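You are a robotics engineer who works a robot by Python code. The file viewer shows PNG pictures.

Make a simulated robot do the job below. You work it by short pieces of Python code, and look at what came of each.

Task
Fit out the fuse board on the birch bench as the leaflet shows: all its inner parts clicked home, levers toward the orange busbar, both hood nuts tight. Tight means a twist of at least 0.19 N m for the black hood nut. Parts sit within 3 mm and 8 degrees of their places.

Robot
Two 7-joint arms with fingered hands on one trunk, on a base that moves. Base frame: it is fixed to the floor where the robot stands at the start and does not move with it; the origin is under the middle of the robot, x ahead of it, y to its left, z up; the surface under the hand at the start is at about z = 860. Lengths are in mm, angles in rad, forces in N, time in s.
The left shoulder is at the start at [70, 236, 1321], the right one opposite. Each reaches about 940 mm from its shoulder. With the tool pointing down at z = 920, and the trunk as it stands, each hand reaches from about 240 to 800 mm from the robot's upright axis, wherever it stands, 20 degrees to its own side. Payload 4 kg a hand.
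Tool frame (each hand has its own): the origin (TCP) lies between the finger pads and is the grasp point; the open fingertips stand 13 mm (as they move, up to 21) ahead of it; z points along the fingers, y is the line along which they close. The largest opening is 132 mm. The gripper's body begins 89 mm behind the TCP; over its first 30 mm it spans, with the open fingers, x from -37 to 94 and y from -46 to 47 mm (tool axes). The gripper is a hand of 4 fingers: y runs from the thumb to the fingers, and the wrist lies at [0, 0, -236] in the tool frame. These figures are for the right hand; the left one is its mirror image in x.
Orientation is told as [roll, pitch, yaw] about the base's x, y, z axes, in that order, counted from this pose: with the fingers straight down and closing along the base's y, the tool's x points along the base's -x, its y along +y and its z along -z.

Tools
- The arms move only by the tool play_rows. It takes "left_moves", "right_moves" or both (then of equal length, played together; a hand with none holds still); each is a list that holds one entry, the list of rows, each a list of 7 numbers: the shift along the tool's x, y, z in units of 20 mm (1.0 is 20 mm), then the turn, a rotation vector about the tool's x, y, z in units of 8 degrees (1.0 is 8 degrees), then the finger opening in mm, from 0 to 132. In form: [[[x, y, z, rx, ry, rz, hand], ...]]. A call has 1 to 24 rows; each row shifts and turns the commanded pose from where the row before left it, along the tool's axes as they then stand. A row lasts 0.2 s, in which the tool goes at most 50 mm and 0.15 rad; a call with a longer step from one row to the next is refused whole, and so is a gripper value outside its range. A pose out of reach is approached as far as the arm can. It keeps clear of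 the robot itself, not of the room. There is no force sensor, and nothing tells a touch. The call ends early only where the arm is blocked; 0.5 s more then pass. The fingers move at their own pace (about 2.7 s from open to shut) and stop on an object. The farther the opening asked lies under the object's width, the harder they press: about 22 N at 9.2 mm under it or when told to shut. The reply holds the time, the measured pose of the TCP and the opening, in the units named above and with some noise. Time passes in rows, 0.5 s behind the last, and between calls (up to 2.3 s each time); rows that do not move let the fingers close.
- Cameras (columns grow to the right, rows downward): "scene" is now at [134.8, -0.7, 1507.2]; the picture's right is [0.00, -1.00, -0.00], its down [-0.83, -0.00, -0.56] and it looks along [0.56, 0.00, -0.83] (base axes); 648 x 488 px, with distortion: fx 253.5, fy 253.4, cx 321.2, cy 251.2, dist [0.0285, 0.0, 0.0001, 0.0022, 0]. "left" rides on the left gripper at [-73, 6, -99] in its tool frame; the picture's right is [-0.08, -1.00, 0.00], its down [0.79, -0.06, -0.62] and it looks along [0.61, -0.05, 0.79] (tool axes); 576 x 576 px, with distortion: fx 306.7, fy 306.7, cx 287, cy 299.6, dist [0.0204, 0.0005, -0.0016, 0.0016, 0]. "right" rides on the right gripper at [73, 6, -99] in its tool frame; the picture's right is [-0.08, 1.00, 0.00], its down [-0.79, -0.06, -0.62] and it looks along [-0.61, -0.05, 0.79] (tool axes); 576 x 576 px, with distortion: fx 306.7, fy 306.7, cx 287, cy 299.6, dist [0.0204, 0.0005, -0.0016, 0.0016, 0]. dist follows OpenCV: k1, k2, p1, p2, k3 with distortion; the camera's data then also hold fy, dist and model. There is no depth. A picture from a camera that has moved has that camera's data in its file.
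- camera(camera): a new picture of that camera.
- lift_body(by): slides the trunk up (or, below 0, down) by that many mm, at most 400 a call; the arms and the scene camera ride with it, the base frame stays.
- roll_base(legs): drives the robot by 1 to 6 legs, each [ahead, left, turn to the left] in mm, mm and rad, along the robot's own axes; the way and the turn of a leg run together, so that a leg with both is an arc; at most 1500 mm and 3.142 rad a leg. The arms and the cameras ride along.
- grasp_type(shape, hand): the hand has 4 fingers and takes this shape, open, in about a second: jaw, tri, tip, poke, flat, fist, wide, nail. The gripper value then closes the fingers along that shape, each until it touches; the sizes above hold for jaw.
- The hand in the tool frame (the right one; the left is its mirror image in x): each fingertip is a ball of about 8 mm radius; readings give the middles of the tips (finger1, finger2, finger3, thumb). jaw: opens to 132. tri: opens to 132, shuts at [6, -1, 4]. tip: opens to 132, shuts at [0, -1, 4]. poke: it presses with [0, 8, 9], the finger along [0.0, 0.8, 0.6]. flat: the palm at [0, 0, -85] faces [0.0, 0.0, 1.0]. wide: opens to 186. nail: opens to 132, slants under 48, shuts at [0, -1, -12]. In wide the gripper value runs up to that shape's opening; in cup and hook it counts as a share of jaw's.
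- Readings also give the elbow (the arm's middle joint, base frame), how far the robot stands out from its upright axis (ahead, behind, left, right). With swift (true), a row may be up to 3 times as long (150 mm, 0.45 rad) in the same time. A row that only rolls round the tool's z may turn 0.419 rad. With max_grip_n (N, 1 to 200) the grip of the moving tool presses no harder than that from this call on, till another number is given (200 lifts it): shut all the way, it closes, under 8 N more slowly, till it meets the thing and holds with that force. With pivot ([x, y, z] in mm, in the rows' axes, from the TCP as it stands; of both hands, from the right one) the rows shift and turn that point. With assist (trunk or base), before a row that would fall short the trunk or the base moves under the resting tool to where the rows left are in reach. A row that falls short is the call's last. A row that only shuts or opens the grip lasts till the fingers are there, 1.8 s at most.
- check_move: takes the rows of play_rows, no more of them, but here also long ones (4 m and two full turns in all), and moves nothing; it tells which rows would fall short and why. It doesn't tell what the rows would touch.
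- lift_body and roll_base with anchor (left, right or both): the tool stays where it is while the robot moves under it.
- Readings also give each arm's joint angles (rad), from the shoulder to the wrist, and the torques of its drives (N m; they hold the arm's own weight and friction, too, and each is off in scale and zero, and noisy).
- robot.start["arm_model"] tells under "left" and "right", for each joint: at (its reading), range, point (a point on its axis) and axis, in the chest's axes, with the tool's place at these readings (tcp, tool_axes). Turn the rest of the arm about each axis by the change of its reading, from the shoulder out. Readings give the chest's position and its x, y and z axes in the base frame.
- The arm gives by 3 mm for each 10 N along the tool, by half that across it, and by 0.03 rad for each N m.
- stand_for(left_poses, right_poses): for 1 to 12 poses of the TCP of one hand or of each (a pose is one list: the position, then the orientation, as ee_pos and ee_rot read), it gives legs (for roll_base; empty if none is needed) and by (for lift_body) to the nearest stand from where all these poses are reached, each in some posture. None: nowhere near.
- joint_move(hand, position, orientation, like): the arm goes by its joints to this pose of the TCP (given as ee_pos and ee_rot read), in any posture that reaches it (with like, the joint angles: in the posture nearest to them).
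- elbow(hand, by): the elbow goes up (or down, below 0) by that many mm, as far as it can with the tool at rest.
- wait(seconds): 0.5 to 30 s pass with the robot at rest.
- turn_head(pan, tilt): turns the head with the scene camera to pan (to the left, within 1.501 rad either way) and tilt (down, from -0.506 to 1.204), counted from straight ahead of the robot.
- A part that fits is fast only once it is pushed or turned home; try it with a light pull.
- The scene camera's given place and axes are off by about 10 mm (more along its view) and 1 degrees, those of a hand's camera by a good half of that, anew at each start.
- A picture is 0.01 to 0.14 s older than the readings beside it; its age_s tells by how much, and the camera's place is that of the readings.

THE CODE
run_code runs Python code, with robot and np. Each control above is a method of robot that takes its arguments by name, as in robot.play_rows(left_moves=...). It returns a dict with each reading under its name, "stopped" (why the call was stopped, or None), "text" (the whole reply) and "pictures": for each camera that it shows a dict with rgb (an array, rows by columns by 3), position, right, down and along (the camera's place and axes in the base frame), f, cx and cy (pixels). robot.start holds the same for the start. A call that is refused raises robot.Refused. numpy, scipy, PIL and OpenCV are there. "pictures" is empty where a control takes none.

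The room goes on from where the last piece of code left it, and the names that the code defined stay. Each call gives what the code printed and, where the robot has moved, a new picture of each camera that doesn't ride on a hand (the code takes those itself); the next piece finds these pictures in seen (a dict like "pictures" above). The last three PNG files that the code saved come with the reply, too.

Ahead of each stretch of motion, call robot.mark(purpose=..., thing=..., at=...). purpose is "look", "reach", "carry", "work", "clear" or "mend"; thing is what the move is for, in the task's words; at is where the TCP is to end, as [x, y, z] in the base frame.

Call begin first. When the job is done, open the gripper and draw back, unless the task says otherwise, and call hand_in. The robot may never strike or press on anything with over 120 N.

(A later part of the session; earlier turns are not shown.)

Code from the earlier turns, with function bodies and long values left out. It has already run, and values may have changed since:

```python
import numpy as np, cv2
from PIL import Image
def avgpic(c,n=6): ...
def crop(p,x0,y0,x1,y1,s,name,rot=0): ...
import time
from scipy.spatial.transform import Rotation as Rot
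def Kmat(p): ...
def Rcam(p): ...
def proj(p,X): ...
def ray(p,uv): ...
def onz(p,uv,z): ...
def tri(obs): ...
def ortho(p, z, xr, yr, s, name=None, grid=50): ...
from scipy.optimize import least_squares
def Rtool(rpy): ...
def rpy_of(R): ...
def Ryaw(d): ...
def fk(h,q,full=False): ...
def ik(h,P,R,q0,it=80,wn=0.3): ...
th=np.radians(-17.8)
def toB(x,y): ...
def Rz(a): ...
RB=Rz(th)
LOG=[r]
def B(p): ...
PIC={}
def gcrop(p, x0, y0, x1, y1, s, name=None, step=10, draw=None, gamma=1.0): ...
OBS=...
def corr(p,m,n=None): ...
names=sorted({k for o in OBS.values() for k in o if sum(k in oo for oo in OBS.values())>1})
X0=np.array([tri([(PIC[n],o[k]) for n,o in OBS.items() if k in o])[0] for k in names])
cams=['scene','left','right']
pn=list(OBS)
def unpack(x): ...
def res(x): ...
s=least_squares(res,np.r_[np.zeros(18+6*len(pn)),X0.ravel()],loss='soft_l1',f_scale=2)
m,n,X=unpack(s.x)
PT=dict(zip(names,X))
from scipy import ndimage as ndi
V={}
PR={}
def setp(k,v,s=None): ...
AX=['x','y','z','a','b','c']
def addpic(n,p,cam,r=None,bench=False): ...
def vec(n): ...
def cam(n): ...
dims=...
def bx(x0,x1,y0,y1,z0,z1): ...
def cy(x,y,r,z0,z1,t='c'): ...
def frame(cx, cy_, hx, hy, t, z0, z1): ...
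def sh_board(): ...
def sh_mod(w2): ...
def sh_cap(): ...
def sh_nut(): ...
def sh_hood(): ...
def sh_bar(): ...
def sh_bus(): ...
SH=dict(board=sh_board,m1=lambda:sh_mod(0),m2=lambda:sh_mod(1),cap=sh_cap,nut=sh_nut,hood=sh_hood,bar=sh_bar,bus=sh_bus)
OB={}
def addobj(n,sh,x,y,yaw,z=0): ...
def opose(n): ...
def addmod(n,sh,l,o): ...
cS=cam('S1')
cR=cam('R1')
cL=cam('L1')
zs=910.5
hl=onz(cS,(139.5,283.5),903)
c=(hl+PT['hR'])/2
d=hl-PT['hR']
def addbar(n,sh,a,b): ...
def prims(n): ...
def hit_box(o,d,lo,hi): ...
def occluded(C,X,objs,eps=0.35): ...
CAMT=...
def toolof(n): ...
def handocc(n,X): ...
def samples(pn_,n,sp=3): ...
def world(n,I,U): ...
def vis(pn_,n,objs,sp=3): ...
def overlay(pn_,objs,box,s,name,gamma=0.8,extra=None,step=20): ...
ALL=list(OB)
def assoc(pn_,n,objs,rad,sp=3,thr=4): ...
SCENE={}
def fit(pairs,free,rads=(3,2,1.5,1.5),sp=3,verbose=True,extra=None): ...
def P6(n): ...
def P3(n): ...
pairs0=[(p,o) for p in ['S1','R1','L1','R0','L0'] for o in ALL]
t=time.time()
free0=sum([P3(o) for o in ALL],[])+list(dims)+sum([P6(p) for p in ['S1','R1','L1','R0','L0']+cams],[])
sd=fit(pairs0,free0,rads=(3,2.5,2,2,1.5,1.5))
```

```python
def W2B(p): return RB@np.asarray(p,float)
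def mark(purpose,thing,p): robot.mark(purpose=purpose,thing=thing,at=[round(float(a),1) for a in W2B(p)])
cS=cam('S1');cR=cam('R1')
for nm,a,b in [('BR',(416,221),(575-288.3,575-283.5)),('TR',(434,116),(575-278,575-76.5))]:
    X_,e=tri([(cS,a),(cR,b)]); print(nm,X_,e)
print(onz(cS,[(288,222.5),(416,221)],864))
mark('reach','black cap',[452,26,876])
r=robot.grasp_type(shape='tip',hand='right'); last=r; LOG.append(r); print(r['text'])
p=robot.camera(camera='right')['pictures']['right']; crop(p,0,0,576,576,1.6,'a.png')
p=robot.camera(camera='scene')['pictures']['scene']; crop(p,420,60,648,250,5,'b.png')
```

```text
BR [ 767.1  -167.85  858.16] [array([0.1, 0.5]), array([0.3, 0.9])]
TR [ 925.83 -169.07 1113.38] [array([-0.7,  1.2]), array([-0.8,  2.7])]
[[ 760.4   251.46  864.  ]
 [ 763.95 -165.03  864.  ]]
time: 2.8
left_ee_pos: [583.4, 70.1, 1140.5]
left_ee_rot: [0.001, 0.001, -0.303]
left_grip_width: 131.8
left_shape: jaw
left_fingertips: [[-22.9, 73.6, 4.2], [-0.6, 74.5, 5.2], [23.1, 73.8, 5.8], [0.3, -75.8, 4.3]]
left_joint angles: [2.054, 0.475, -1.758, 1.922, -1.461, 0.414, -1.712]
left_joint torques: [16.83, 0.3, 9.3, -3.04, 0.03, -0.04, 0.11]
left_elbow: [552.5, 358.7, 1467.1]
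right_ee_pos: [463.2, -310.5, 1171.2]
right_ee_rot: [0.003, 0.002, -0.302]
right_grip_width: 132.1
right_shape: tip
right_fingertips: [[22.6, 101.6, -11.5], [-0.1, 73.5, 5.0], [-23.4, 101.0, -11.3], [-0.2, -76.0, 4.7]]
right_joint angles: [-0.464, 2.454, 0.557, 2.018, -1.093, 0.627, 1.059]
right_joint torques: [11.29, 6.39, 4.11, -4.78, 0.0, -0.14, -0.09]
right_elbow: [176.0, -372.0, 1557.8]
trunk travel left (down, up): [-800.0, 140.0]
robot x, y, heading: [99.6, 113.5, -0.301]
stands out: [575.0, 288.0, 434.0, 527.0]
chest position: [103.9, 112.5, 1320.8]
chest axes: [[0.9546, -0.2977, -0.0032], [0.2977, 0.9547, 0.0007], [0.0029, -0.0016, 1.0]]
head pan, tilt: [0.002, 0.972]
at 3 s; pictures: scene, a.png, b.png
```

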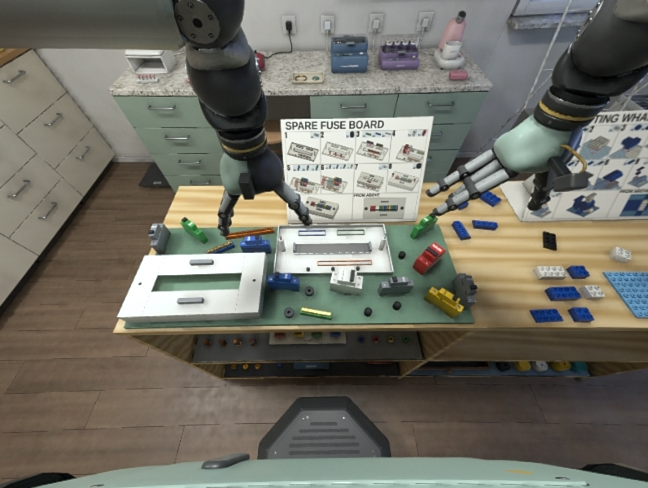

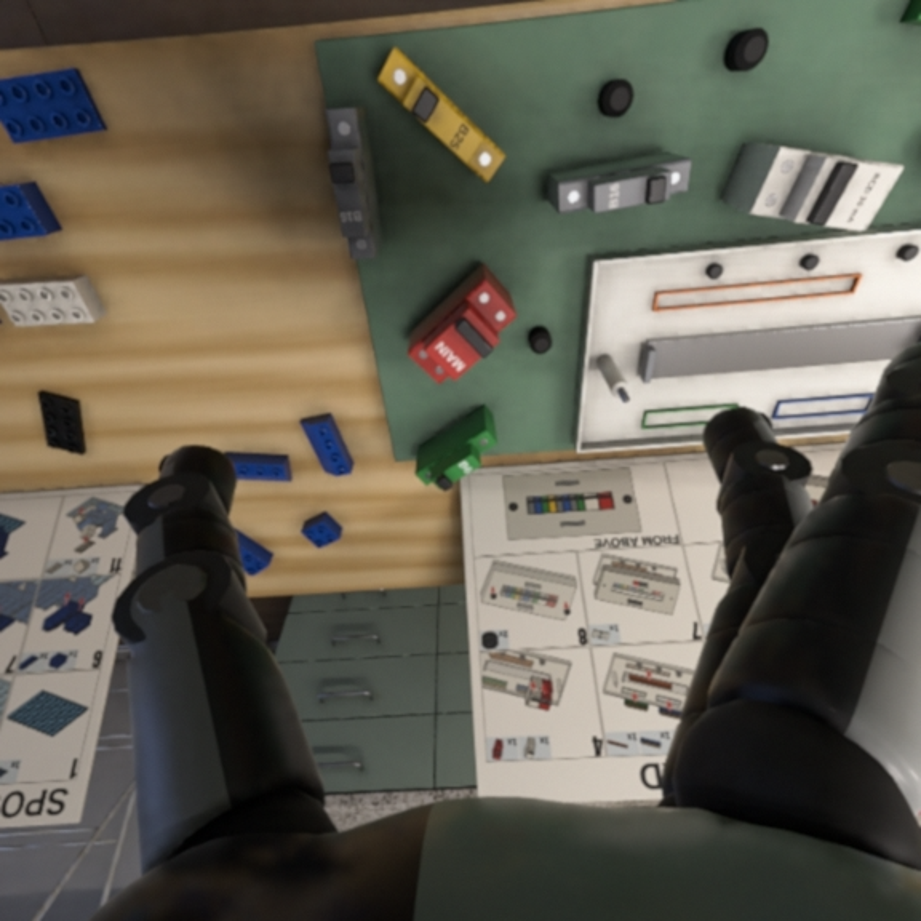

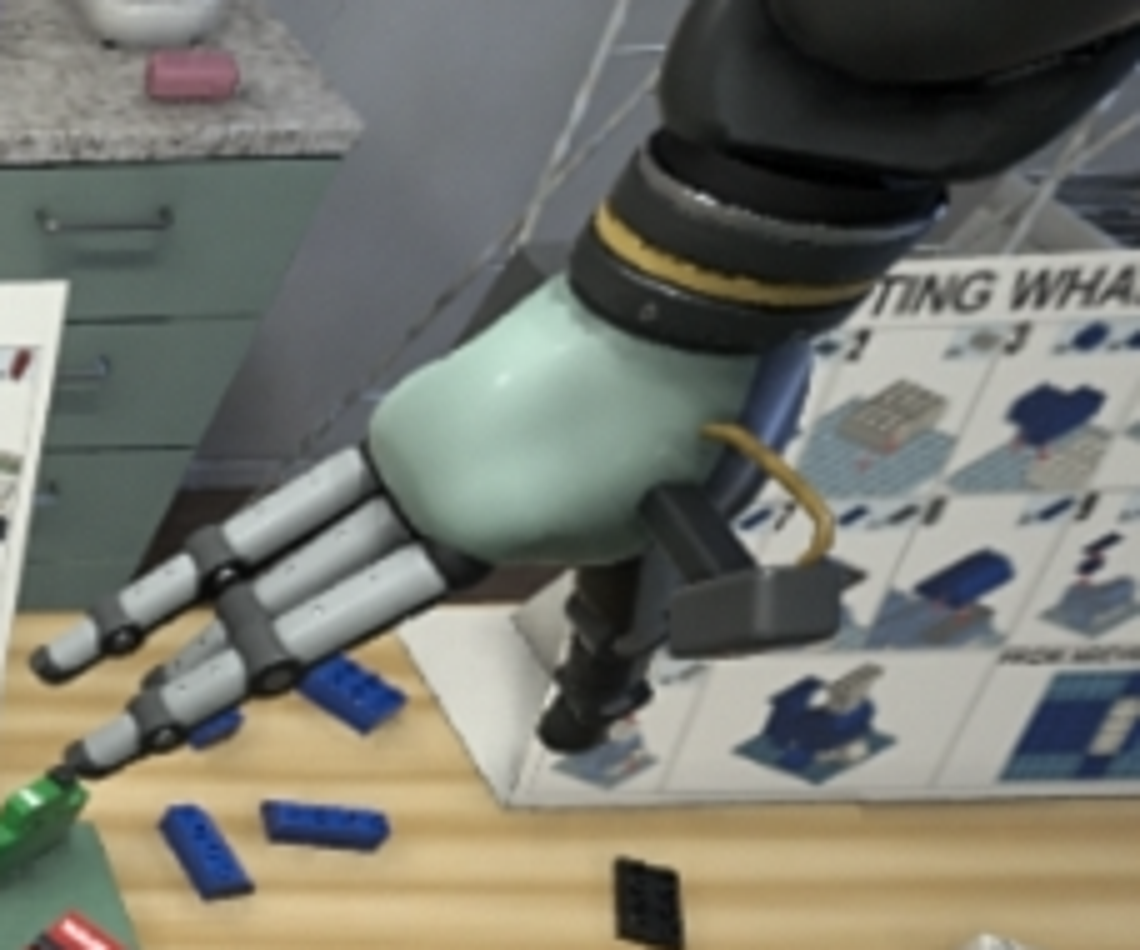

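```python
V['frH']=2.0; V['barW']=5.5; V['bbar.x']=650; V['bbar.y']=445; V['bbar.c']=28
TIPZ={}
def hand_spheres(h,shape,g,tz=5.):
    S=[];L=[]
    def chain(tip,base,bow,lab):
        for s in np.linspace(0,1,14):
            c=np.array(tip)*(1-s)+np.array(base)*s; c[1]+=bow*np.sin(np.pi*s); S.append([*c,8+min(s*14,3.5)]); L.append(lab if s>0.1 else lab+'tip')
    chain((0,g/2+8,tz),(0,35,-95),7,'mid'); chain((0,-g/2-10,tz-1),(0,-35,-95),-8,'thumb')
    for x in(23,-23):
        if shape=='jaw': chain((x,g/2+8,tz),(x,35,-95),7,'out')
        else: chain((x,101.3,-11.4),(x,35,-95),2,'out')
    sg=1 if h=='right' else -1
    for x in (-20,0,20):
        for y in(-28,0,28):
            for z in(-107,-135,-170): S.append([x,y,z,20]); L.append('palm')
    for x in (50,76):
        for y in (-8,20): S.append([sg*x,y,-107,19]); L.append('cam')
    return np.array(S),np.array(L)
def sdf_obj(n,X):
    R,t=opose(n); q=(X-t)@R; ty,lo,hi=prims(n); best=np.full(len(X),1e9)
    def sb(lo,hi):
        d=np.abs(q-(lo+hi)/2)-(hi-lo)/2; return np.linalg.norm(np.maximum(d,0),axis=1)+np.minimum(d.max(1),0)
    for i,k in enumerate(ty):
        if k=='h': continue
        if k in 'cd':
            c=(lo[i]+hi[i])/2; d=np.c_[np.linalg.norm(q[:,:2]-c[:2],axis=1)-(hi[i]-lo[i])[0]/2,np.abs(q[:,2]-c[2])-(hi[i]-lo[i])[2]/2]
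            s=np.linalg.norm(np.maximum(d,0),axis=1)+np.minimum(d.max(1),0)
        elif k=='o' and OB[n]=='board':
            a,b,c,d=lo[i],hi[i],lo[i+1],hi[i+1]; A=np.array
            s=np.min([sb(a,A([c[0],b[1],b[2]])),sb(A([d[0],a[1],a[2]]),b),sb(a,A([b[0],c[1],b[2]])),sb(A([a[0],d[1],a[2]]),b),sb(a,A([b[0],b[1],c[2]]))],0)
        else: s=sb(lo[i],hi[i])
        best=np.minimum(best,s)
    return best
def sdf_leaf(X):
    a=np.array([760,860.]); b=np.array([922,1113.]); u=(b-a)/np.linalg.norm(b-a); q=X[:,[0,2]]-a; s=np.clip(q@u,0,np.linalg.norm(b-a))
    d=np.linalg.norm(q-s[:,None]*u,axis=1)*np.where((q@np.array([-u[1],u[0]])<0)&(s<290),-1,1); dy=np.maximum(np.abs(X[:,1]-42)-212,0)
    return np.where(dy>0,np.hypot(np.maximum(d,0),dy),d)
def clear(h,shape,poses,skip=(),held=None,top=4,tz=5.):
    out={}
    for P,R,g in poses:
        S,L=hand_spheres(h,shape,g,tz)
        if held is not None: S=np.vstack([S,held]); L=np.r_[L,['held']*len(held)]
        X=S[:,:3]@R.T+P
        for n in list(OB)+['leaflet','mat']:
            if n in skip: continue
            if n in OB and np.linalg.norm(vec(n)[:2]-P[:2])>380: continue
            d=(sdf_leaf(X) if n=='leaflet' else X[:,2]-V['z0'] if n=='mat' else sdf_obj(n,X))-S[:,3]; j=d.argmin()
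            if n not in out or d[j]<out[n][0]: out[n]=(round(float(d[j]),1),str(L[j]))
    return sorted(out.items(),key=lambda a:a[1][0])[:top]
def loc(n,p): R,t=opose(n); return R@np.array(p,float)+t
z0=V['z0']
for c in ['cap1','cap2','cap3']:
    for psi in (-60,-30,-15,0,15,30,60,90,120,150,180):
        print(c,psi,clear('right','tip',[(loc(c,[0,0,16]),Ryaw(psi),34)],skip=(c,'mat'),top=2))
for i in (1,0,-1):
    for psi in (-10,0,10,170,180,190):
        print('peg',i,psi,clear('right','tip',[(loc('board',[V['pegV'],70*i,21]),Ryaw(psi),30)],skip=('mat',),top=3))
```

```text
cap1 -60 [('rcd', (-24.7, 'outtip')), ('board', (5.4, 'outtip'))]
cap1 -30 [('rcd', (-19.5, 'outtip')), ('gbar', (28.3, 'outtip'))]
cap1 -15 [('rcd', (3.0, 'out')), ('gbar', (3.3, 'outtip'))]
cap1 0 [('gbar', (2.5, 'outtip')), ('rcd', (22.4, 'out'))]
cap1 15 [('gbar', (-2.0, 'outtip')), ('gr1', (27.0, 'thumb'))]
cap1 30 [('gbar', (9.0, 'outtip')), ('gr1', (18.1, 'thumb'))]
cap1 60 [('gr1', (11.5, 'thumb')), ('rcd', (26.2, 'thumb'))]
cap1 90 [('rcd', (7.4, 'thumb')), ('gr1', (25.6, 'thumb'))]
cap1 120 [('rcd', (3.0, 'thumb')), ('gr1', (34.4, 'cam'))]
cap1 150 [('rcd', (19.1, 'thumb')), ('gr1', (33.9, 'cam'))]
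cap1 180 [('cap2', (13.2, 'outtip')), ('gr1', (16.7, 'out'))]
cap2 -60 [('gr1', (-10.5, 'mid')), ('board', (1.5, 'outtip'))]
cap2 -30 [('rcd', (-7.4, 'outtip')), ('gr1', (3.2, 'mid'))]
cap2 -15 [('rcd', (-11.2, 'outtip')), ('gr1', (11.4, 'mid'))]
cap2 0 [('rcd', (-3.2, 'out')), ('cap1', (13.2, 'outtip'))]
cap2 15 [('cap1', (16.8, 'outtip')), ('gr1', (16.9, 'thumb'))]
cap2 30 [('gr1', (7.6, 'thumb')), ('cap1', (14.0, 'outtip'))]
cap2 60 [('gr1', (-8.9, 'thumb')), ('cap1', (39.9, 'out'))]
cap2 90 [('gr1', (-15.2, 'thumb')), ('yel', (38.5, 'cam'))]
cap2 120 [('gr1', (-12.2, 'thumb')), ('yel', (39.5, 'cam'))]
cap2 150 [('gr1', (2.1, 'thumb')), ('yel', (13.9, 'out'))]
cap2 180 [('yel', (-13.7, 'out')), ('gr1', (20.3, 'thumb'))]
cap3 -60 [('main', (-4.9, 'thumb')), ('board', (3.3, 'outtip'))]
cap3 -30 [('main', (-5.2, 'thumb')), ('board', (-2.0, 'outtip'))]
cap3 -15 [('main', (-0.4, 'thumb')), ('board', (1.2, 'midtip'))]
cap3 0 [('board', (-5.6, 'out')), ('main', (6.7, 'thumb'))]
cap3 15 [('board', (1.0, 'midtip')), ('main', (15.4, 'thumb'))]
cap3 30 [('board', (3.3, 'mid')), ('main', (25.2, 'thumb'))]
cap3 60 [('gr1', (-3.3, 'outtip')), ('board', (7.7, 'outtip'))]
cap3 90 [('gr1', (-6.0, 'outtip')), ('main', (12.0, 'mid'))]
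cap3 120 [('main', (-9.2, 'out')), ('board', (12.6, 'thumb'))]
cap3 150 [('main', (-18.6, 'out')), ('board', (2.2, 'thumbtip'))]
cap3 180 [('main', (-18.6, 'out')), ('board', (-1.8, 'thumbtip'))]
peg 1 -10 [('board', (2.3, 'thumbtip')), ('hood', (7.8, 'outtip')), ('blu2', (16.6, 'outtip'))]
peg 1 0 [('board', (2.7, 'midtip')), ('blu1', (9.5, 'out')), ('hood', (9.8, 'outtip'))]
peg 1 10 [('blu1', (-5.2, 'outtip')), ('board', (2.7, 'midtip')), ('hood', (8.0, 'outtip'))]
peg 1 170 [('rcd', (-14.3, 'outtip')), ('board', (2.5, 'midtip')), ('blu1', (42.2, 'thumb'))]
peg 1 180 [('rcd', (-1.7, 'out')), ('board', (2.7, 'midtip')), ('blu1', (36.0, 'thumb'))]
peg 1 190 [('board', (2.7, 'midtip')), ('rcd', (12.3, 'out')), ('blu1', (29.5, 'thumb'))]
peg 0 -10 [('board', (2.3, 'thumbtip')), ('rcd', (19.3, 'thumb')), ('blu1', (31.0, 'out'))]
peg 0 0 [('board', (2.7, 'midtip')), ('blu1', (16.0, 'out')), ('rcd', (25.1, 'thumb'))]
peg 0 10 [('blu1', (0.9, 'outtip')), ('board', (2.7, 'midtip')), ('rcd', (24.0, 'midtip'))]
peg 0 170 [('rcd', (0.0, 'out')), ('board', (2.5, 'midtip')), ('gr1', (23.8, 'outtip'))]
peg 0 180 [('board', (2.7, 'midtip')), ('rcd', (12.7, 'out')), ('gr1', (34.8, 'outtip'))]
peg 0 190 [('board', (2.7, 'midtip')), ('rcd', (24.1, 'out')), ('gr1', (50.2, 'out'))]
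peg -1 -10 [('board', (2.3, 'thumbtip')), ('rcd', (15.6, 'out')), ('gr1', (46.8, 'thumb'))]
peg -1 0 [('board', (2.7, 'midtip')), ('rcd', (4.3, 'out')), ('nutA', (42.1, 'outtip'))]
peg -1 10 [('rcd', (-3.2, 'out')), ('board', (2.7, 'midtip')), ('nutA', (34.5, 'outtip'))]
peg -1 170 [('board', (2.5, 'midtip')), ('gr1', (10.3, 'outtip')), ('rcd', (31.9, 'thumb'))]
peg -1 180 [('board', (2.7, 'midtip')), ('gr1', (24.9, 'out')), ('rcd', (25.4, 'thumb'))]
peg -1 190 [('board', (2.7, 'midtip')), ('rcd', (19.1, 'thumb')), ('cap3', (25.2, 'outtip'))]
at 3 s; pictures: none, as the robot has not moved
```

```python
addpic('R2',robot.camera(camera='right')['pictures']['right'],'right',last); SCENE['R2']=list(ALL)
fit([('R2',o) for o in ALL],P6('R2'),rads=(3,2,1.5)); print(vec('R2'))
def ballcirc(n,c,r=8):
    p=cam(n); R,t=toolof(n); X=R@np.array(c)+t; d=X-p['position']; D=np.linalg.norm(d); d/=D
    a=np.cross(d,[0.3,0.2,1]); a/=np.linalg.norm(a); b=np.cross(d,a); s=np.linspace(0,2*np.pi,40)
    return proj(p,X-d*r*r/D+r*np.sqrt(1-r*r/D/D)*(np.cos(s)[:,None]*a+np.sin(s)[:,None]*b))
def tipsdraw(n): return [(ballcirc(n,c),(0,255,0)) for c in PIC[n]['tips']]
a=gcrop(PIC['R2'],70,255,190,375,5,draw=tipsdraw('R2'),gamma=0.6); b=gcrop(PIC['R2'],410,235,530,355,5,draw=tipsdraw('R2'),gamma=0.6)
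c=gcrop(PIC['L1'],20,170,140,290,5,draw=tipsdraw('L1'),gamma=0.6); d=gcrop(PIC['L1'],420,245,540,365,5,draw=tipsdraw('L1'),gamma=0.6)
Image.fromarray(np.vstack([np.hstack([a,b]),np.hstack([c,d])])).save('a.png')
print(toolof('R2')[1],RB.T@last['right_ee_pos'])
```

```text
n 2062 med|e| 0.27 last step 0.46
[-0.11  0.06 -0.93  0.    0.25  0.25]
[ 536.74 -155.96 1171.37] [ 535.94 -154.04 1171.2 ]
at 3 s; pictures: a.png
```

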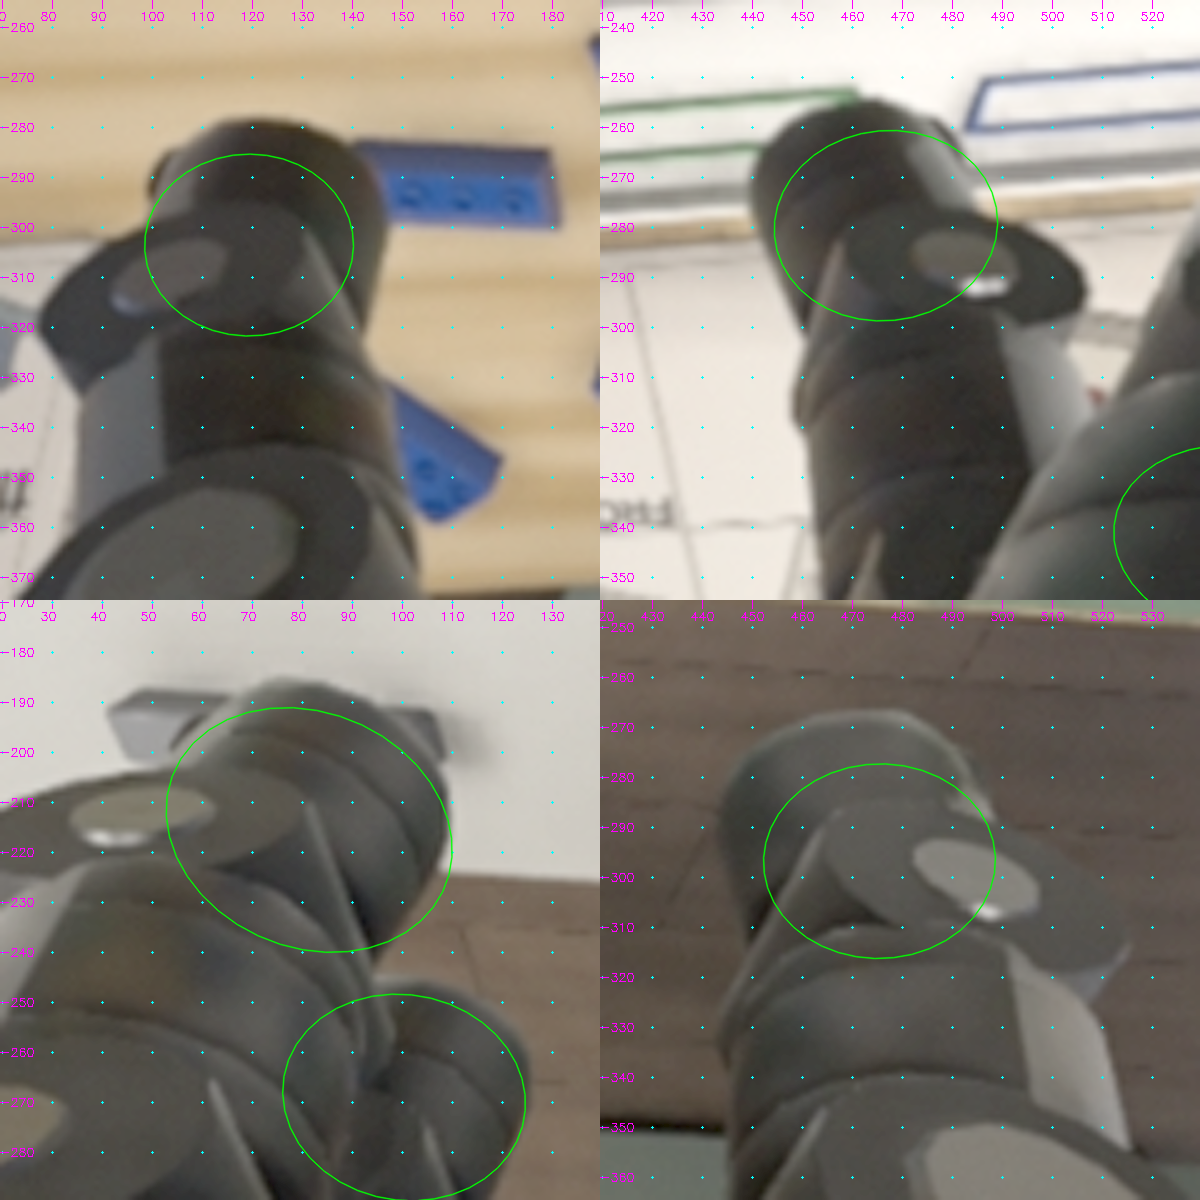

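```python
for k in ['R1','R2']: print(k,PIC[k]['position'],np.round(PIC[k]['along'],4).tolist(),np.round(PIC[k]['right'],4).tolist())
def meas(r,h): return RB.T@np.array(r[f'{h}_ee_pos']),RB.T@Rtool(r[f'{h}_ee_rot'])
CMD={}; GR={'left':132.,'right':132.}; SHAPE={'left':'jaw','right':'tip'}
hd=np.degrees(-0.3025-th)
CMD['left']=((meas(LOG[0],'left')[0]+meas(LOG[1],'left')[0])/2,Ryaw(hd))
def yawof(R): return np.degrees(rpy_of(R)[2])
def plan(h,wps,v=40,w=0.14,blend=25,vend=6,v0=12,acc=14,start=None):
    """wps: (pos,R,grip[,vmax of the leg]); returns one pose per row"""
    P0,R0=start[:2] if start else CMD[h]; g0=start[2] if start else GR[h]
    K=[(np.array(P0,float),R0,g0,v)]
    for a in wps: K.append((np.array(a[0],float),K[-1][1] if a[1] is None else a[1],K[-1][2] if a[2] is None else a[2],a[3] if len(a)>3 else v))
    F=[K[0][0]];Rs=[Rot.from_matrix(R0)];G=[g0];VM=[K[1][3]]; marks=[0]
    for a,b in zip(K[:-1],K[1:]):
        rv=Rot.from_matrix(b[1]@a[1].T).as_rotvec(); n=max(1,int(np.ceil(max(np.linalg.norm(b[0]-a[0]),np.linalg.norm(rv)*v/w)/0.5)))
        for s in np.arange(1,n+1)/n:
            F.append(a[0]+(b[0]-a[0])*s); Rs.append(Rot.from_rotvec(rv*s)*Rot.from_matrix(a[1])); G.append(b[2]); VM.append(b[3])
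        marks.append(len(F)-1)
    F=np.array(F)
    for i in range(1,len(marks)-1):
        m_=marks[i]; k1=int(min(blend*2,(m_-marks[i-1])*0.45)); k2=int(min(blend*2,(marks[i+1]-m_)*0.45))
        if k1<1 or k2<1: continue
        a,b,c=F[m_-k1].copy(),F[m_].copy(),F[m_+k2].copy(); s=np.linspace(0,1,k1+k2+1)[:,None]
        F[m_-k1:m_+k2+1]=(1-s)**2*a+2*s*(1-s)*b+s*s*c
    Rs=Rot.concatenate(Rs); ds=np.maximum(np.maximum(np.linalg.norm(np.diff(F,axis=0),axis=1),(Rs[1:]*Rs[:-1].inv()).magnitude()*v/w),1e-6)
    sp=np.array(VM,float); sp[0]=min(sp[0],v0); sp[-1]=min(sp[-1],vend)
    for i in range(1,len(sp)): sp[i]=min(sp[i],np.sqrt(sp[i-1]**2+2*acc*ds[i-1]))
    for i in range(len(sp)-2,-1,-1): sp[i]=min(sp[i],np.sqrt(sp[i+1]**2+2*acc*ds[i]))
    T=np.r_[0,np.cumsum(ds/((sp[1:]+sp[:-1])/2))]; n=max(1,int(np.ceil(T[-1]-1e-6))); out=[]
    for t_ in np.arange(1,n+1)/n*T[-1]:
        x=np.interp(t_,T,np.arange(len(T))); i=min(int(x),len(T)-2); f=x-i
        out.append((F[i]*(1-f)+F[i+1]*f,(Rot.from_rotvec((Rs[i+1]*Rs[i].inv()).as_rotvec()*f)*Rs[i]).as_matrix(),G[i+1]))
    return out
def torows(h,poses):
    P,R=CMD[h]; rows=[]
    for p,r_,g in poses:
        rows.append([float(a) for a in np.r_[R.T@(p-P)/20,np.degrees(Rot.from_matrix(R.T@r_).as_rotvec())/8,g]]); P,R=p,r_
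    return rows
def status(r,h):
    P,R=meas(r,h); e=Rot.from_matrix(R@CMD[h][1].T).as_rotvec()*1000
    print(f"{h} t={r['time']} stop={r['stopped']} cmd={CMD[h][0]} yaw={yawof(CMD[h][1]):.1f} meas-cmd={P-CMD[h][0]} rot(mrad)={e.round(0)} grip={r[h+'_grip_width']} tips={r[h+'_fingertips']}\n   q={r[h+'_joint angles']} tau={r[h+'_joint torques']} trunk={r['trunk travel left (down, up)']}")
def play(h,poses,other=None,quiet=False,**kw):
    global last
    hs={h:list(poses)}
    if other is not None:
        o='left' if h=='right' else 'right'; hs[o]=list(other); n=max(len(a) for a in hs.values())
        for k in hs: hs[k]+= [hs[k][-1]]*(n-len(hs[k]))
    n=len(hs[h])
    for i in range(0,n,24):
        r=robot.play_rows(**{f'{k}_moves':[torows(k,hs[k][i:i+24])] for k in hs},**kw); last=r; LOG.append(r)
        for k in hs: e=hs[k][i:i+24][-1]; CMD[k]=(e[0].copy(),e[1].copy()); GR[k]=e[2]
        if r['stopped']: print('STOPPED',r['text']); break
    if not quiet:
        for k in hs: status(r,k)
    return r
def chk(h,poses):
    c=robot.check_move(**{f'{h}_moves':[torows(h,poses[:24])]}); return c['text']
NP=[3]
def snap(h,objs=None):
    n=f'{h[0].upper()}{NP[0]}'; NP[0]+=1
    addpic(n,robot.camera(camera=h)['pictures'][h],h,last); SCENE[n]=list(objs or OB)
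    if h!='scene': PIC[n]['cmd']=(CMD[h][0].copy(),CMD[h][1].copy())
    return n
pl=plan('left',[((650,470,1020),Ryaw(118),50)])
print(len(pl),clear('left','jaw',pl),chk('left',pl))
```

```text
R1 [ 465.06 -149.49 1270.  ] [0.6136, -0.0418, -0.7885] [0.0685, 0.9976, 0.0005]
R2 [ 463.78 -150.74 1271.3 ] [0.6146, -0.0419, -0.7877] [0.07, 0.9976, 0.0016]
17 [('grnL', (79.8, 'thumbtip')), ('hood', (91.7, 'outtip')), ('blu2', (105.7, 'outtip')), ('bbar', (120.7, 'midtip'))] every row is in reach
left fingertips at the last pose, as now bent (base frame): [[684.0, 260.0, 1016.0], [688.0, 237.0, 1016.0], [692.0, 215.0, 1016.0], [836.0, 264.0, 1016.0]]
at 3 s; pictures: scene
```

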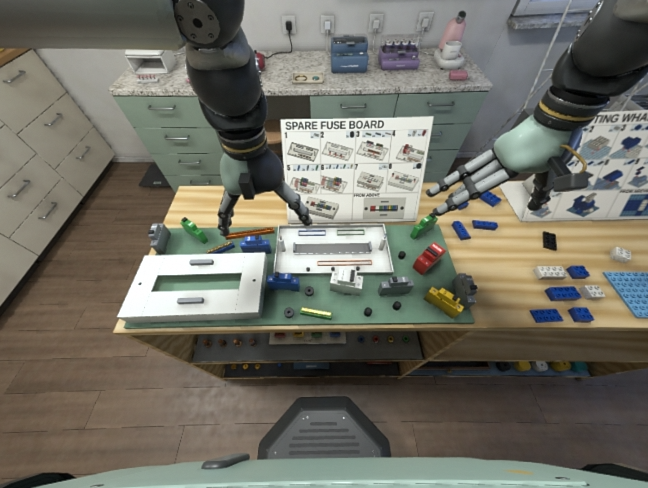

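```python
mark('reach','blue neutral bar',[650,470,1020])
play('left',pl)
n=snap('left'); print(n)
crop(PIC[n],0,0,576,576,2,'a.png')
overlay(n,ALL,(0,0,576,576),2,'b.png')
```

```text
left t=7.0 stop=None cmd=[ 650.  470. 1020.] yaw=118.0 meas-cmd=[-2.52  0.14  0.5 ] rot(mrad)=[-1.  3. -2.] grip=50.5 tips=[[-22.0, 33.2, 4.9], [-0.1, 32.7, 5.0], [22.4, 33.5, 4.9], [-0.3, -35.6, 4.2]]
   q=[1.923, 0.73, -2.117, 1.478, -1.288, 0.286, -0.372] tau=[19.57, -2.29, 9.3, -2.1, -0.08, -0.04, 0.12] trunk=[-800.0, 140.0]
L3
at 7 s; pictures: scene, a.png, b.png
```

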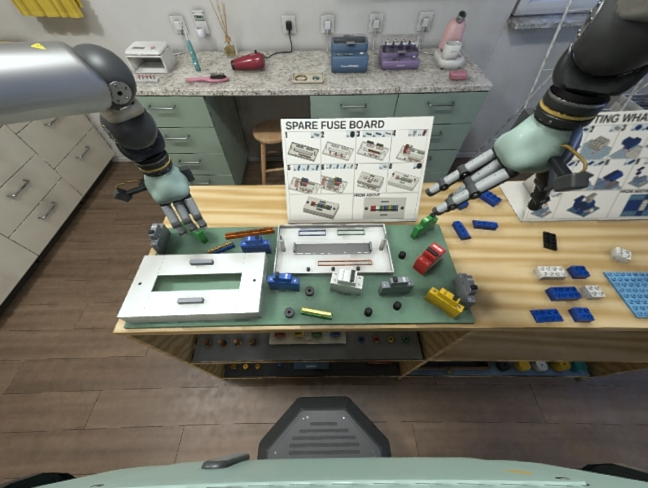

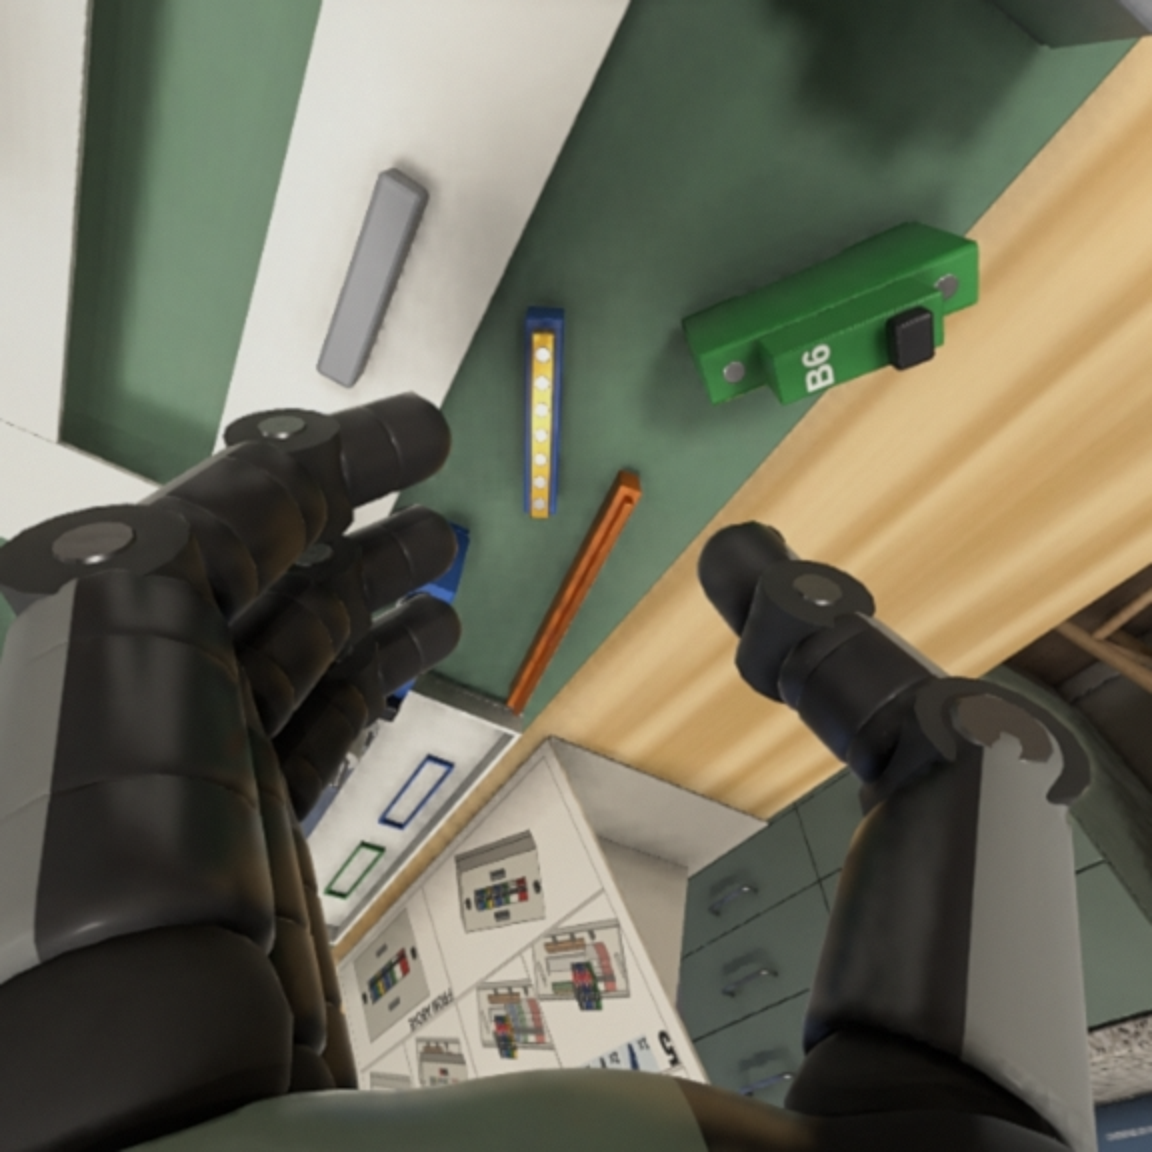

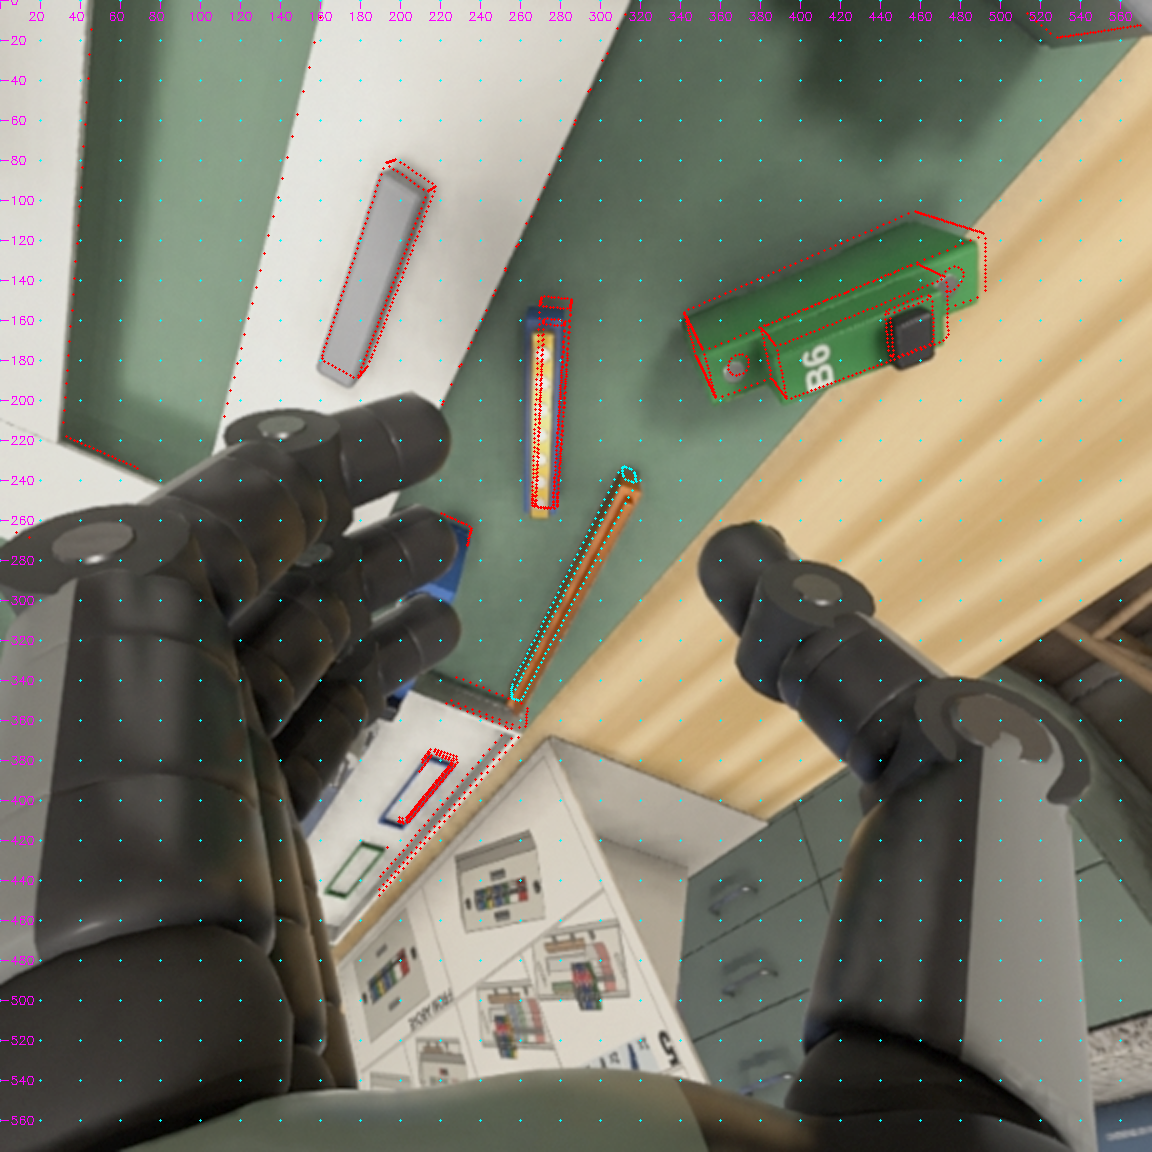

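```python
def onx(n,uv,x):
    R,t=toolof(n); p=cam(n); C=(p['position']-t)@R; d=ray(p,uv)[0]@R; return C+d*(x-C[0])/d[0]
for n,f1,f2,t1,t2 in [('L3',(141,213.5),(46.5,271),(407,294.5),(501,364)),('L1',(48,213),(10,279),(495,300),(510,367))]:
    print(n,onx(n,f1,-32),onx(n,f2,-33),onx(n,t1,-10),onx(n,t2,-11))
gcrop(PIC['L3'],235,140,345,370,5,'a.png',gamma=0.7)
addpic('S3',robot.camera(camera='scene')['pictures']['scene'],'scene'); 
crop(PIC['S3'],100,140,290,290,7,'b.png')
```

```text
L3 [-32.    47.24  -9.57] [-33.    54.05 -42.51] [-10.   -39.51 -11.08] [-11.   -55.47 -41.41]
L1 [-32.    70.61 -14.13] [-33.    58.79 -45.99] [-10.   -70.72 -11.1 ] [-11.   -57.41 -42.3 ]
at 7 s; pictures: a.png, b.png
```

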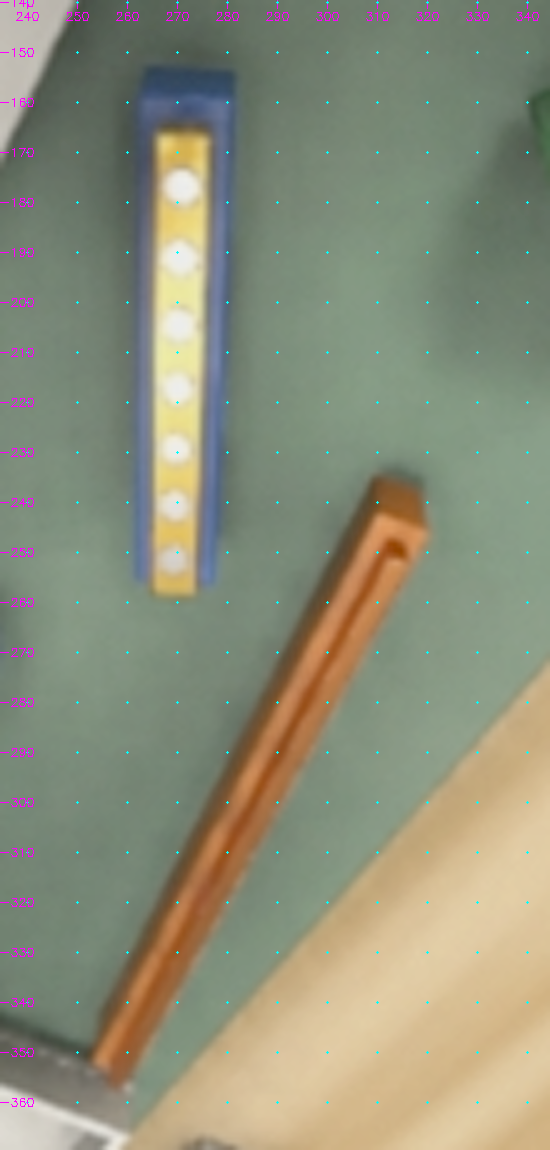

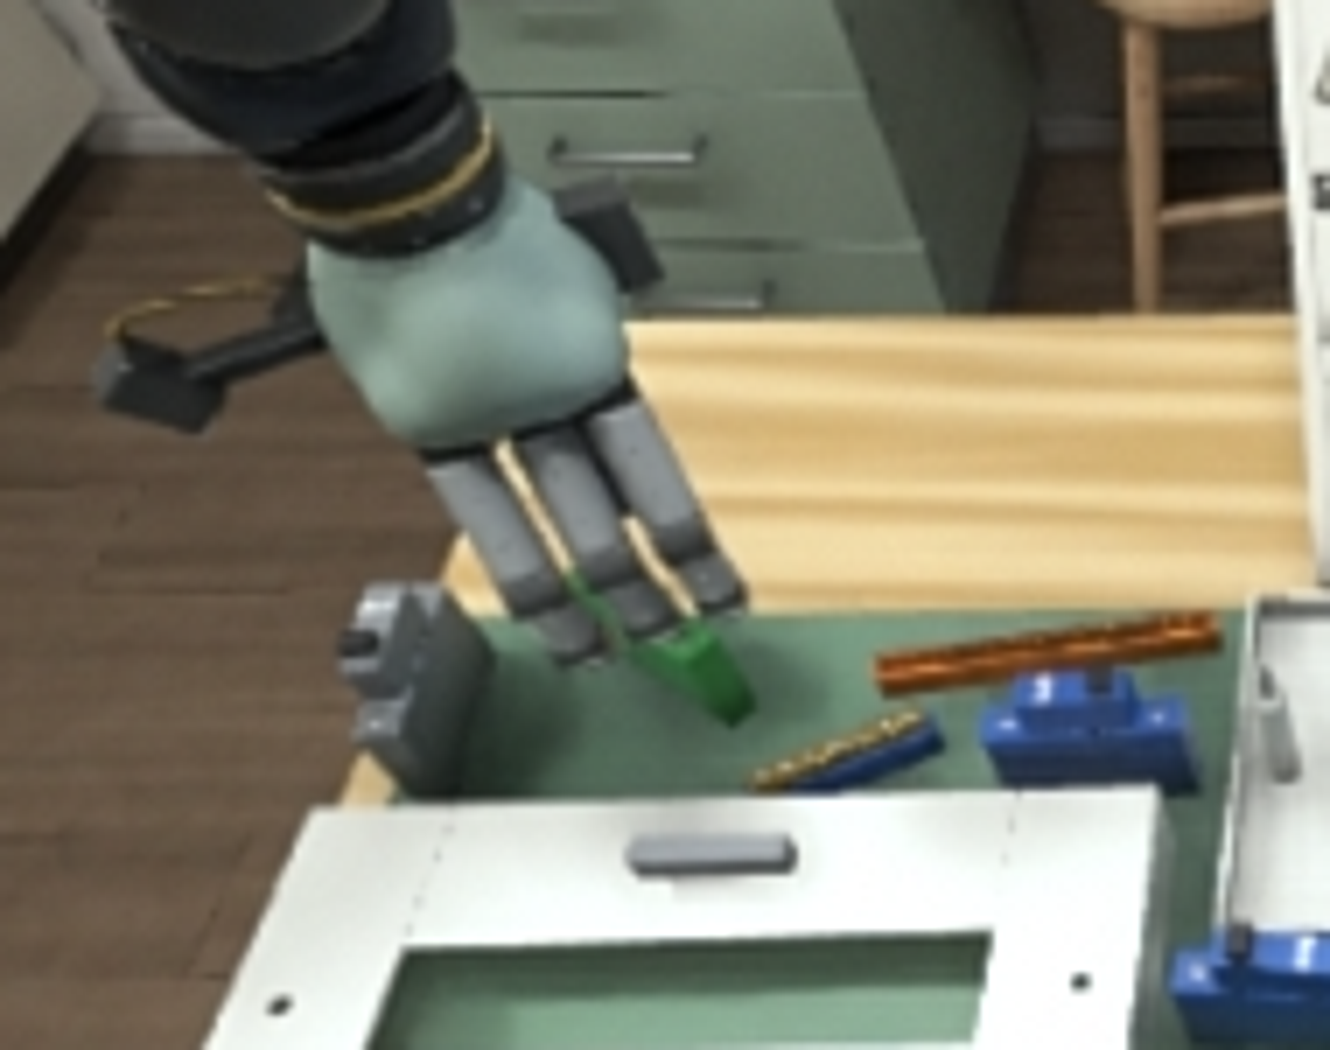

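```python
FG={'f':{0:((24,-7),(44,-35)),50:((47.2,-9.6),(54,-42.5)),90:((60.5,-12.6),(56.5,-44.5)),132:((70.6,-14.1),(58.8,-46))},
    't':{0:((-19,-9),(-42,-35)),50:((-39.5,-11),(-55.5,-41.4)),90:((-55,-11.5),(-57,-43)),132:((-70.7,-11.1),(-57.4,-42.3))}}
def hand_spheres(h,shape,g,tz=5.):
    S=[];L=[]
    def chain(x,pts,rs,lab):
        for k,(a,b) in enumerate(zip(pts[:-1],pts[1:])):
            n=int(np.linalg.norm(np.array(a)-b)/5)+1
            for s in np.arange(n)/n:
                S.append([x,*(np.array(a)*(1-s)+np.array(b)*s),rs[k]*(1-s)+rs[k+1]*s]); L.append(lab+('tip' if k==0 and s<0.3 else str(k)))
    def jt(k): gs=sorted(FG[k]); A=np.array([FG[k][a] for a in gs]).reshape(len(gs),4); v=[np.interp(g,gs,A[:,j]) for j in range(4)]; return [v[:2],v[2:]]
    f=[(g/2+8,tz)]+jt('f')+[(35,-92)]
    chain(0,f,(8,9.5,11,11.5),'mid'); chain(0,[(-g/2-9.7,tz-.8)]+jt('t')+[(-35,-92)],(9.5,10.5,12,12),'thumb')
    for x in(23,-23): chain(x,f if shape=='jaw' else [(101.3,-11.4),(89,-27),(68,-53),(35,-92)],(8,9.5,11,11.5),'out')
    sg=1 if h=='right' else -1
    for x in (-20,0,20):
        for y in(-28,0,28):
            for z in(-107,-135,-170): S.append([x,y,z,20]); L.append('palm')
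    for x in (50,76):
        for y in (-8,20): S.append([sg*x,y,-107,19]); L.append('cam')
    return np.array(S),np.array(L)
def handocc(n,X):
    p=PIC[n]
    if p['cam']=='scene' or p.get('tips') is None: return np.zeros(len(X),bool)
    h=p['cam']; r=p['read']; R,t=toolof(n); C=(cam(n)['position']-t)@R; Xt=(X-t)@R; d=Xt-C; Ln=np.linalg.norm(d,axis=1); d=d/Ln[:,None]
    tp=p['tips']; S,L=hand_spheres(h,r[h+'_shape'],tp[1,1]-tp[3,1]-17.7); S=S[(L!='cam')&(L!='palm')].copy(); S[:,1]+=(tp[1,1]+tp[3,1]+1.7)/2*np.clip((S[:,2]+92)/97,0,1)
    tt=d@(S[:,:3]-C).T; dist=np.linalg.norm(C+d[:,None]*tt[...,None]-S[None,:,:3],axis=-1)
    return ((dist<S[:,3]+1.8)&(tt<Ln[:,None]+6)).any(1)|(proj(cam(n),X)[:,1]>505)
for k,v in dict(cbW=1.5,cbL=72,cbH=19,bsP=10.3,bsR=2.3).items(): dims[k]=v; setp(k,v,3)
V['busW']=4.5; V['busH']=12; V['barW']=6;V['brW']=3.3
SH['bus']=lambda:[bx(-V['busW'],V['busW'],-V['busL'],V['busL'],0,V['busH']),bx(-V['cbW'],V['cbW'],-V['cbL'],V['cbL'],V['busH'],V['cbH'])]
SH['bar']=lambda:sh_bar()+[cy(0,i*V['bsP'],V['bsR'],V['brH'],V['brH']+.5,'d') for i in range(-3,4)]
SCENE['S3']=list(ALL)
fit([('L3',o) for o in ['board','hood','grnL']],P6('L3')+P6('left'),rads=(7,5,3,2))
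cL=cam('L3'); a=onz(cL,(270.8,177),V['z0']+21); b=onz(cL,(269.2,251.3),V['z0']+21); print(a,b,np.linalg.norm(a-b))
V['bbar.x'],V['bbar.y']=((a+b)/2)[:2]; V['bbar.c']=np.degrees(np.arctan2(*(a-b)[1::-1]))-90
a=onz(cL,(315.3,244),V['z0']+12); V['bus.x']+=1
pairs=[(p,o) for p in ['S1','R1','L1','R0','L0','R2','L3'] for o in ALL]+[('S3',o) for o in ALL if o!='grnL']
free=sum([P3(o) for o in ALL],[])+list(dims)+sum([P6(p) for p in ['S1','R1','L1','R0','L0','R2','L3','S3']+cams],[])
fit([(p,o) for p,o in pairs if o in('grnL','gr3','bus','bbar','blu2')],sum([P3(o) for o in ('grnL','gr3','bus','bbar','blu2')],[]),rads=(5,3,2))
sd=fit(pairs,free,rads=(3,2,2,1.5,1.5))
def rep(objs=None,d=True):
    if d: print(' '.join(f'{k}={V[k]:.1f}' for k in dims))
    for k in (objs or list(OB)+cams): print(k,vec(k),end=' | ')
    print()
rep(); print(vec('L3'),sd['z0'],[round(sd[k],1) for k in P6('left')+P6('right')])
overlay('L3',ALL,(150,60,520,420),3.4,'b.png')
```

```text
n 880 med|e| 0.27 last step 1.25
[634.84 468.83 886.8 ] [664.49 416.41 886.8 ] 60.22841850500812
n 1593 med|e| 0.42 last step 0.36
n 14982 med|e| 0.27 last step 0.81
z0=868.6 bL=166.2 bW=86.8 bT=2.8 bF=6.4 bH=19.2 pegV=-68.4 pegD=69.5 pegR=5.1 pegH=5.4 pegC=0.3 frT=2.9 frH=0.2 oV=-48.6 oW=-33.4 oL=77.9 oD=8.0 gV=62.8 gW=-58.8 bW2=61.0 gL=43.1 gD=9.9 railW=17.3 railL=113.9 railH=6.4 stopT=5.4 stopW=14.3 stopH=18.6 postW=144.3 postR=6.5 postH=58.8 studR=2.5 studH=73.0 mL=40.0 mH=46.5 nL=22.1 nH=66.7 mW=8.0 mW2=16.9 lvC=-12.0 lvL=4.5 lvH=74.5 lvG=1.9 scP=30.9 scR=3.2 capR=9.1 capH=18.1 capC=3.6 nutR=12.0 nutH=12.6 nutHole=3.2 hL=164.3 hW=87.0 hH=39.7 winL=108.6 winW=23.7 holeP=144.1 holeR=3.6 hdV=54.9 hdL=28.6 hdW=5.6 hdH=14.3 barL=40.3 barW=6.3 barH=15.2 brL=36.9 brW=3.6 brH=21.2 busL=74.5 busW=4.8 busH=14.4 cbW=1.7 cbL=71.6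 cbH=22.4 bsP=10.0 bsR=2.3
board [647.15 111.89   0.     0.     0.     0.7 ] | blu1 [524.04 243.49   0.     0.     0.   -91.37] | gr1 [512.85 -47.18   0.     0.     0.   -84.88] | yel [ 471.36 -156.14    0.      0.      0.     48.51] | gr2 [ 502.82 -216.03    0.      0.      0.     -1.64] | grnR [ 714.4  -166.52    0.      0.      0.    123.04] | main [ 600.95 -154.25    0.      0.      0.    -50.67] | rcd [523.92  79.25   0.     0.     0.    78.77] | blu2 [643.06 333.06   0.     0.     0.    91.5 ] | grnL [ 703.26  528.24    0.      0.      0.   -124.82] | gr3 [677.23 618.1    0.     0.     0.     4.94] | cap1 [453.64  26.64   0.     0.     0.     0.  ] | cap2 [470.19 -48.36   0.     0.     0.     0.  ] | cap3 [625.27 -89.     0.     0.     0.     0.  ] | nutA [511.67 176.15   0.     0.     0.     0.  ] | nutB [452.24 226.33   0.     0.     0.     0.  ] | hood [524.05 462.95   0.     0.     0.     1.57] | gbar [450.27 157.38   0.     0.     0.   -11.04] | bbar [649.13 441.26   0.     0.     0.    29.46] | bus [707.52 365.11   0.     0.     0.     9.88] | scene [-0.9  -7.34 25.37  9.12  3.77 12.77] | left [-1.35 -0.25  2.55 -7.74  2.46 -3.75] | right [-1.44 -5.99 -4.99 -8.41 14.43  3.17] | 
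[ 0.03 -0.07 -0.98 -1.65 -0.64 -1.8 ] 2.7187601196686098 [np.float64(0.7), np.float64(1.7), np.float64(2.1), np.float64(1.4), np.float64(2.2), np.float64(2.5), np.float64(1.6), np.float64(2.0), np.float64(2.4), np.float64(1.4), np.float64(2.2), np.float64(2.5)]
at 7 s; pictures: b.png
```

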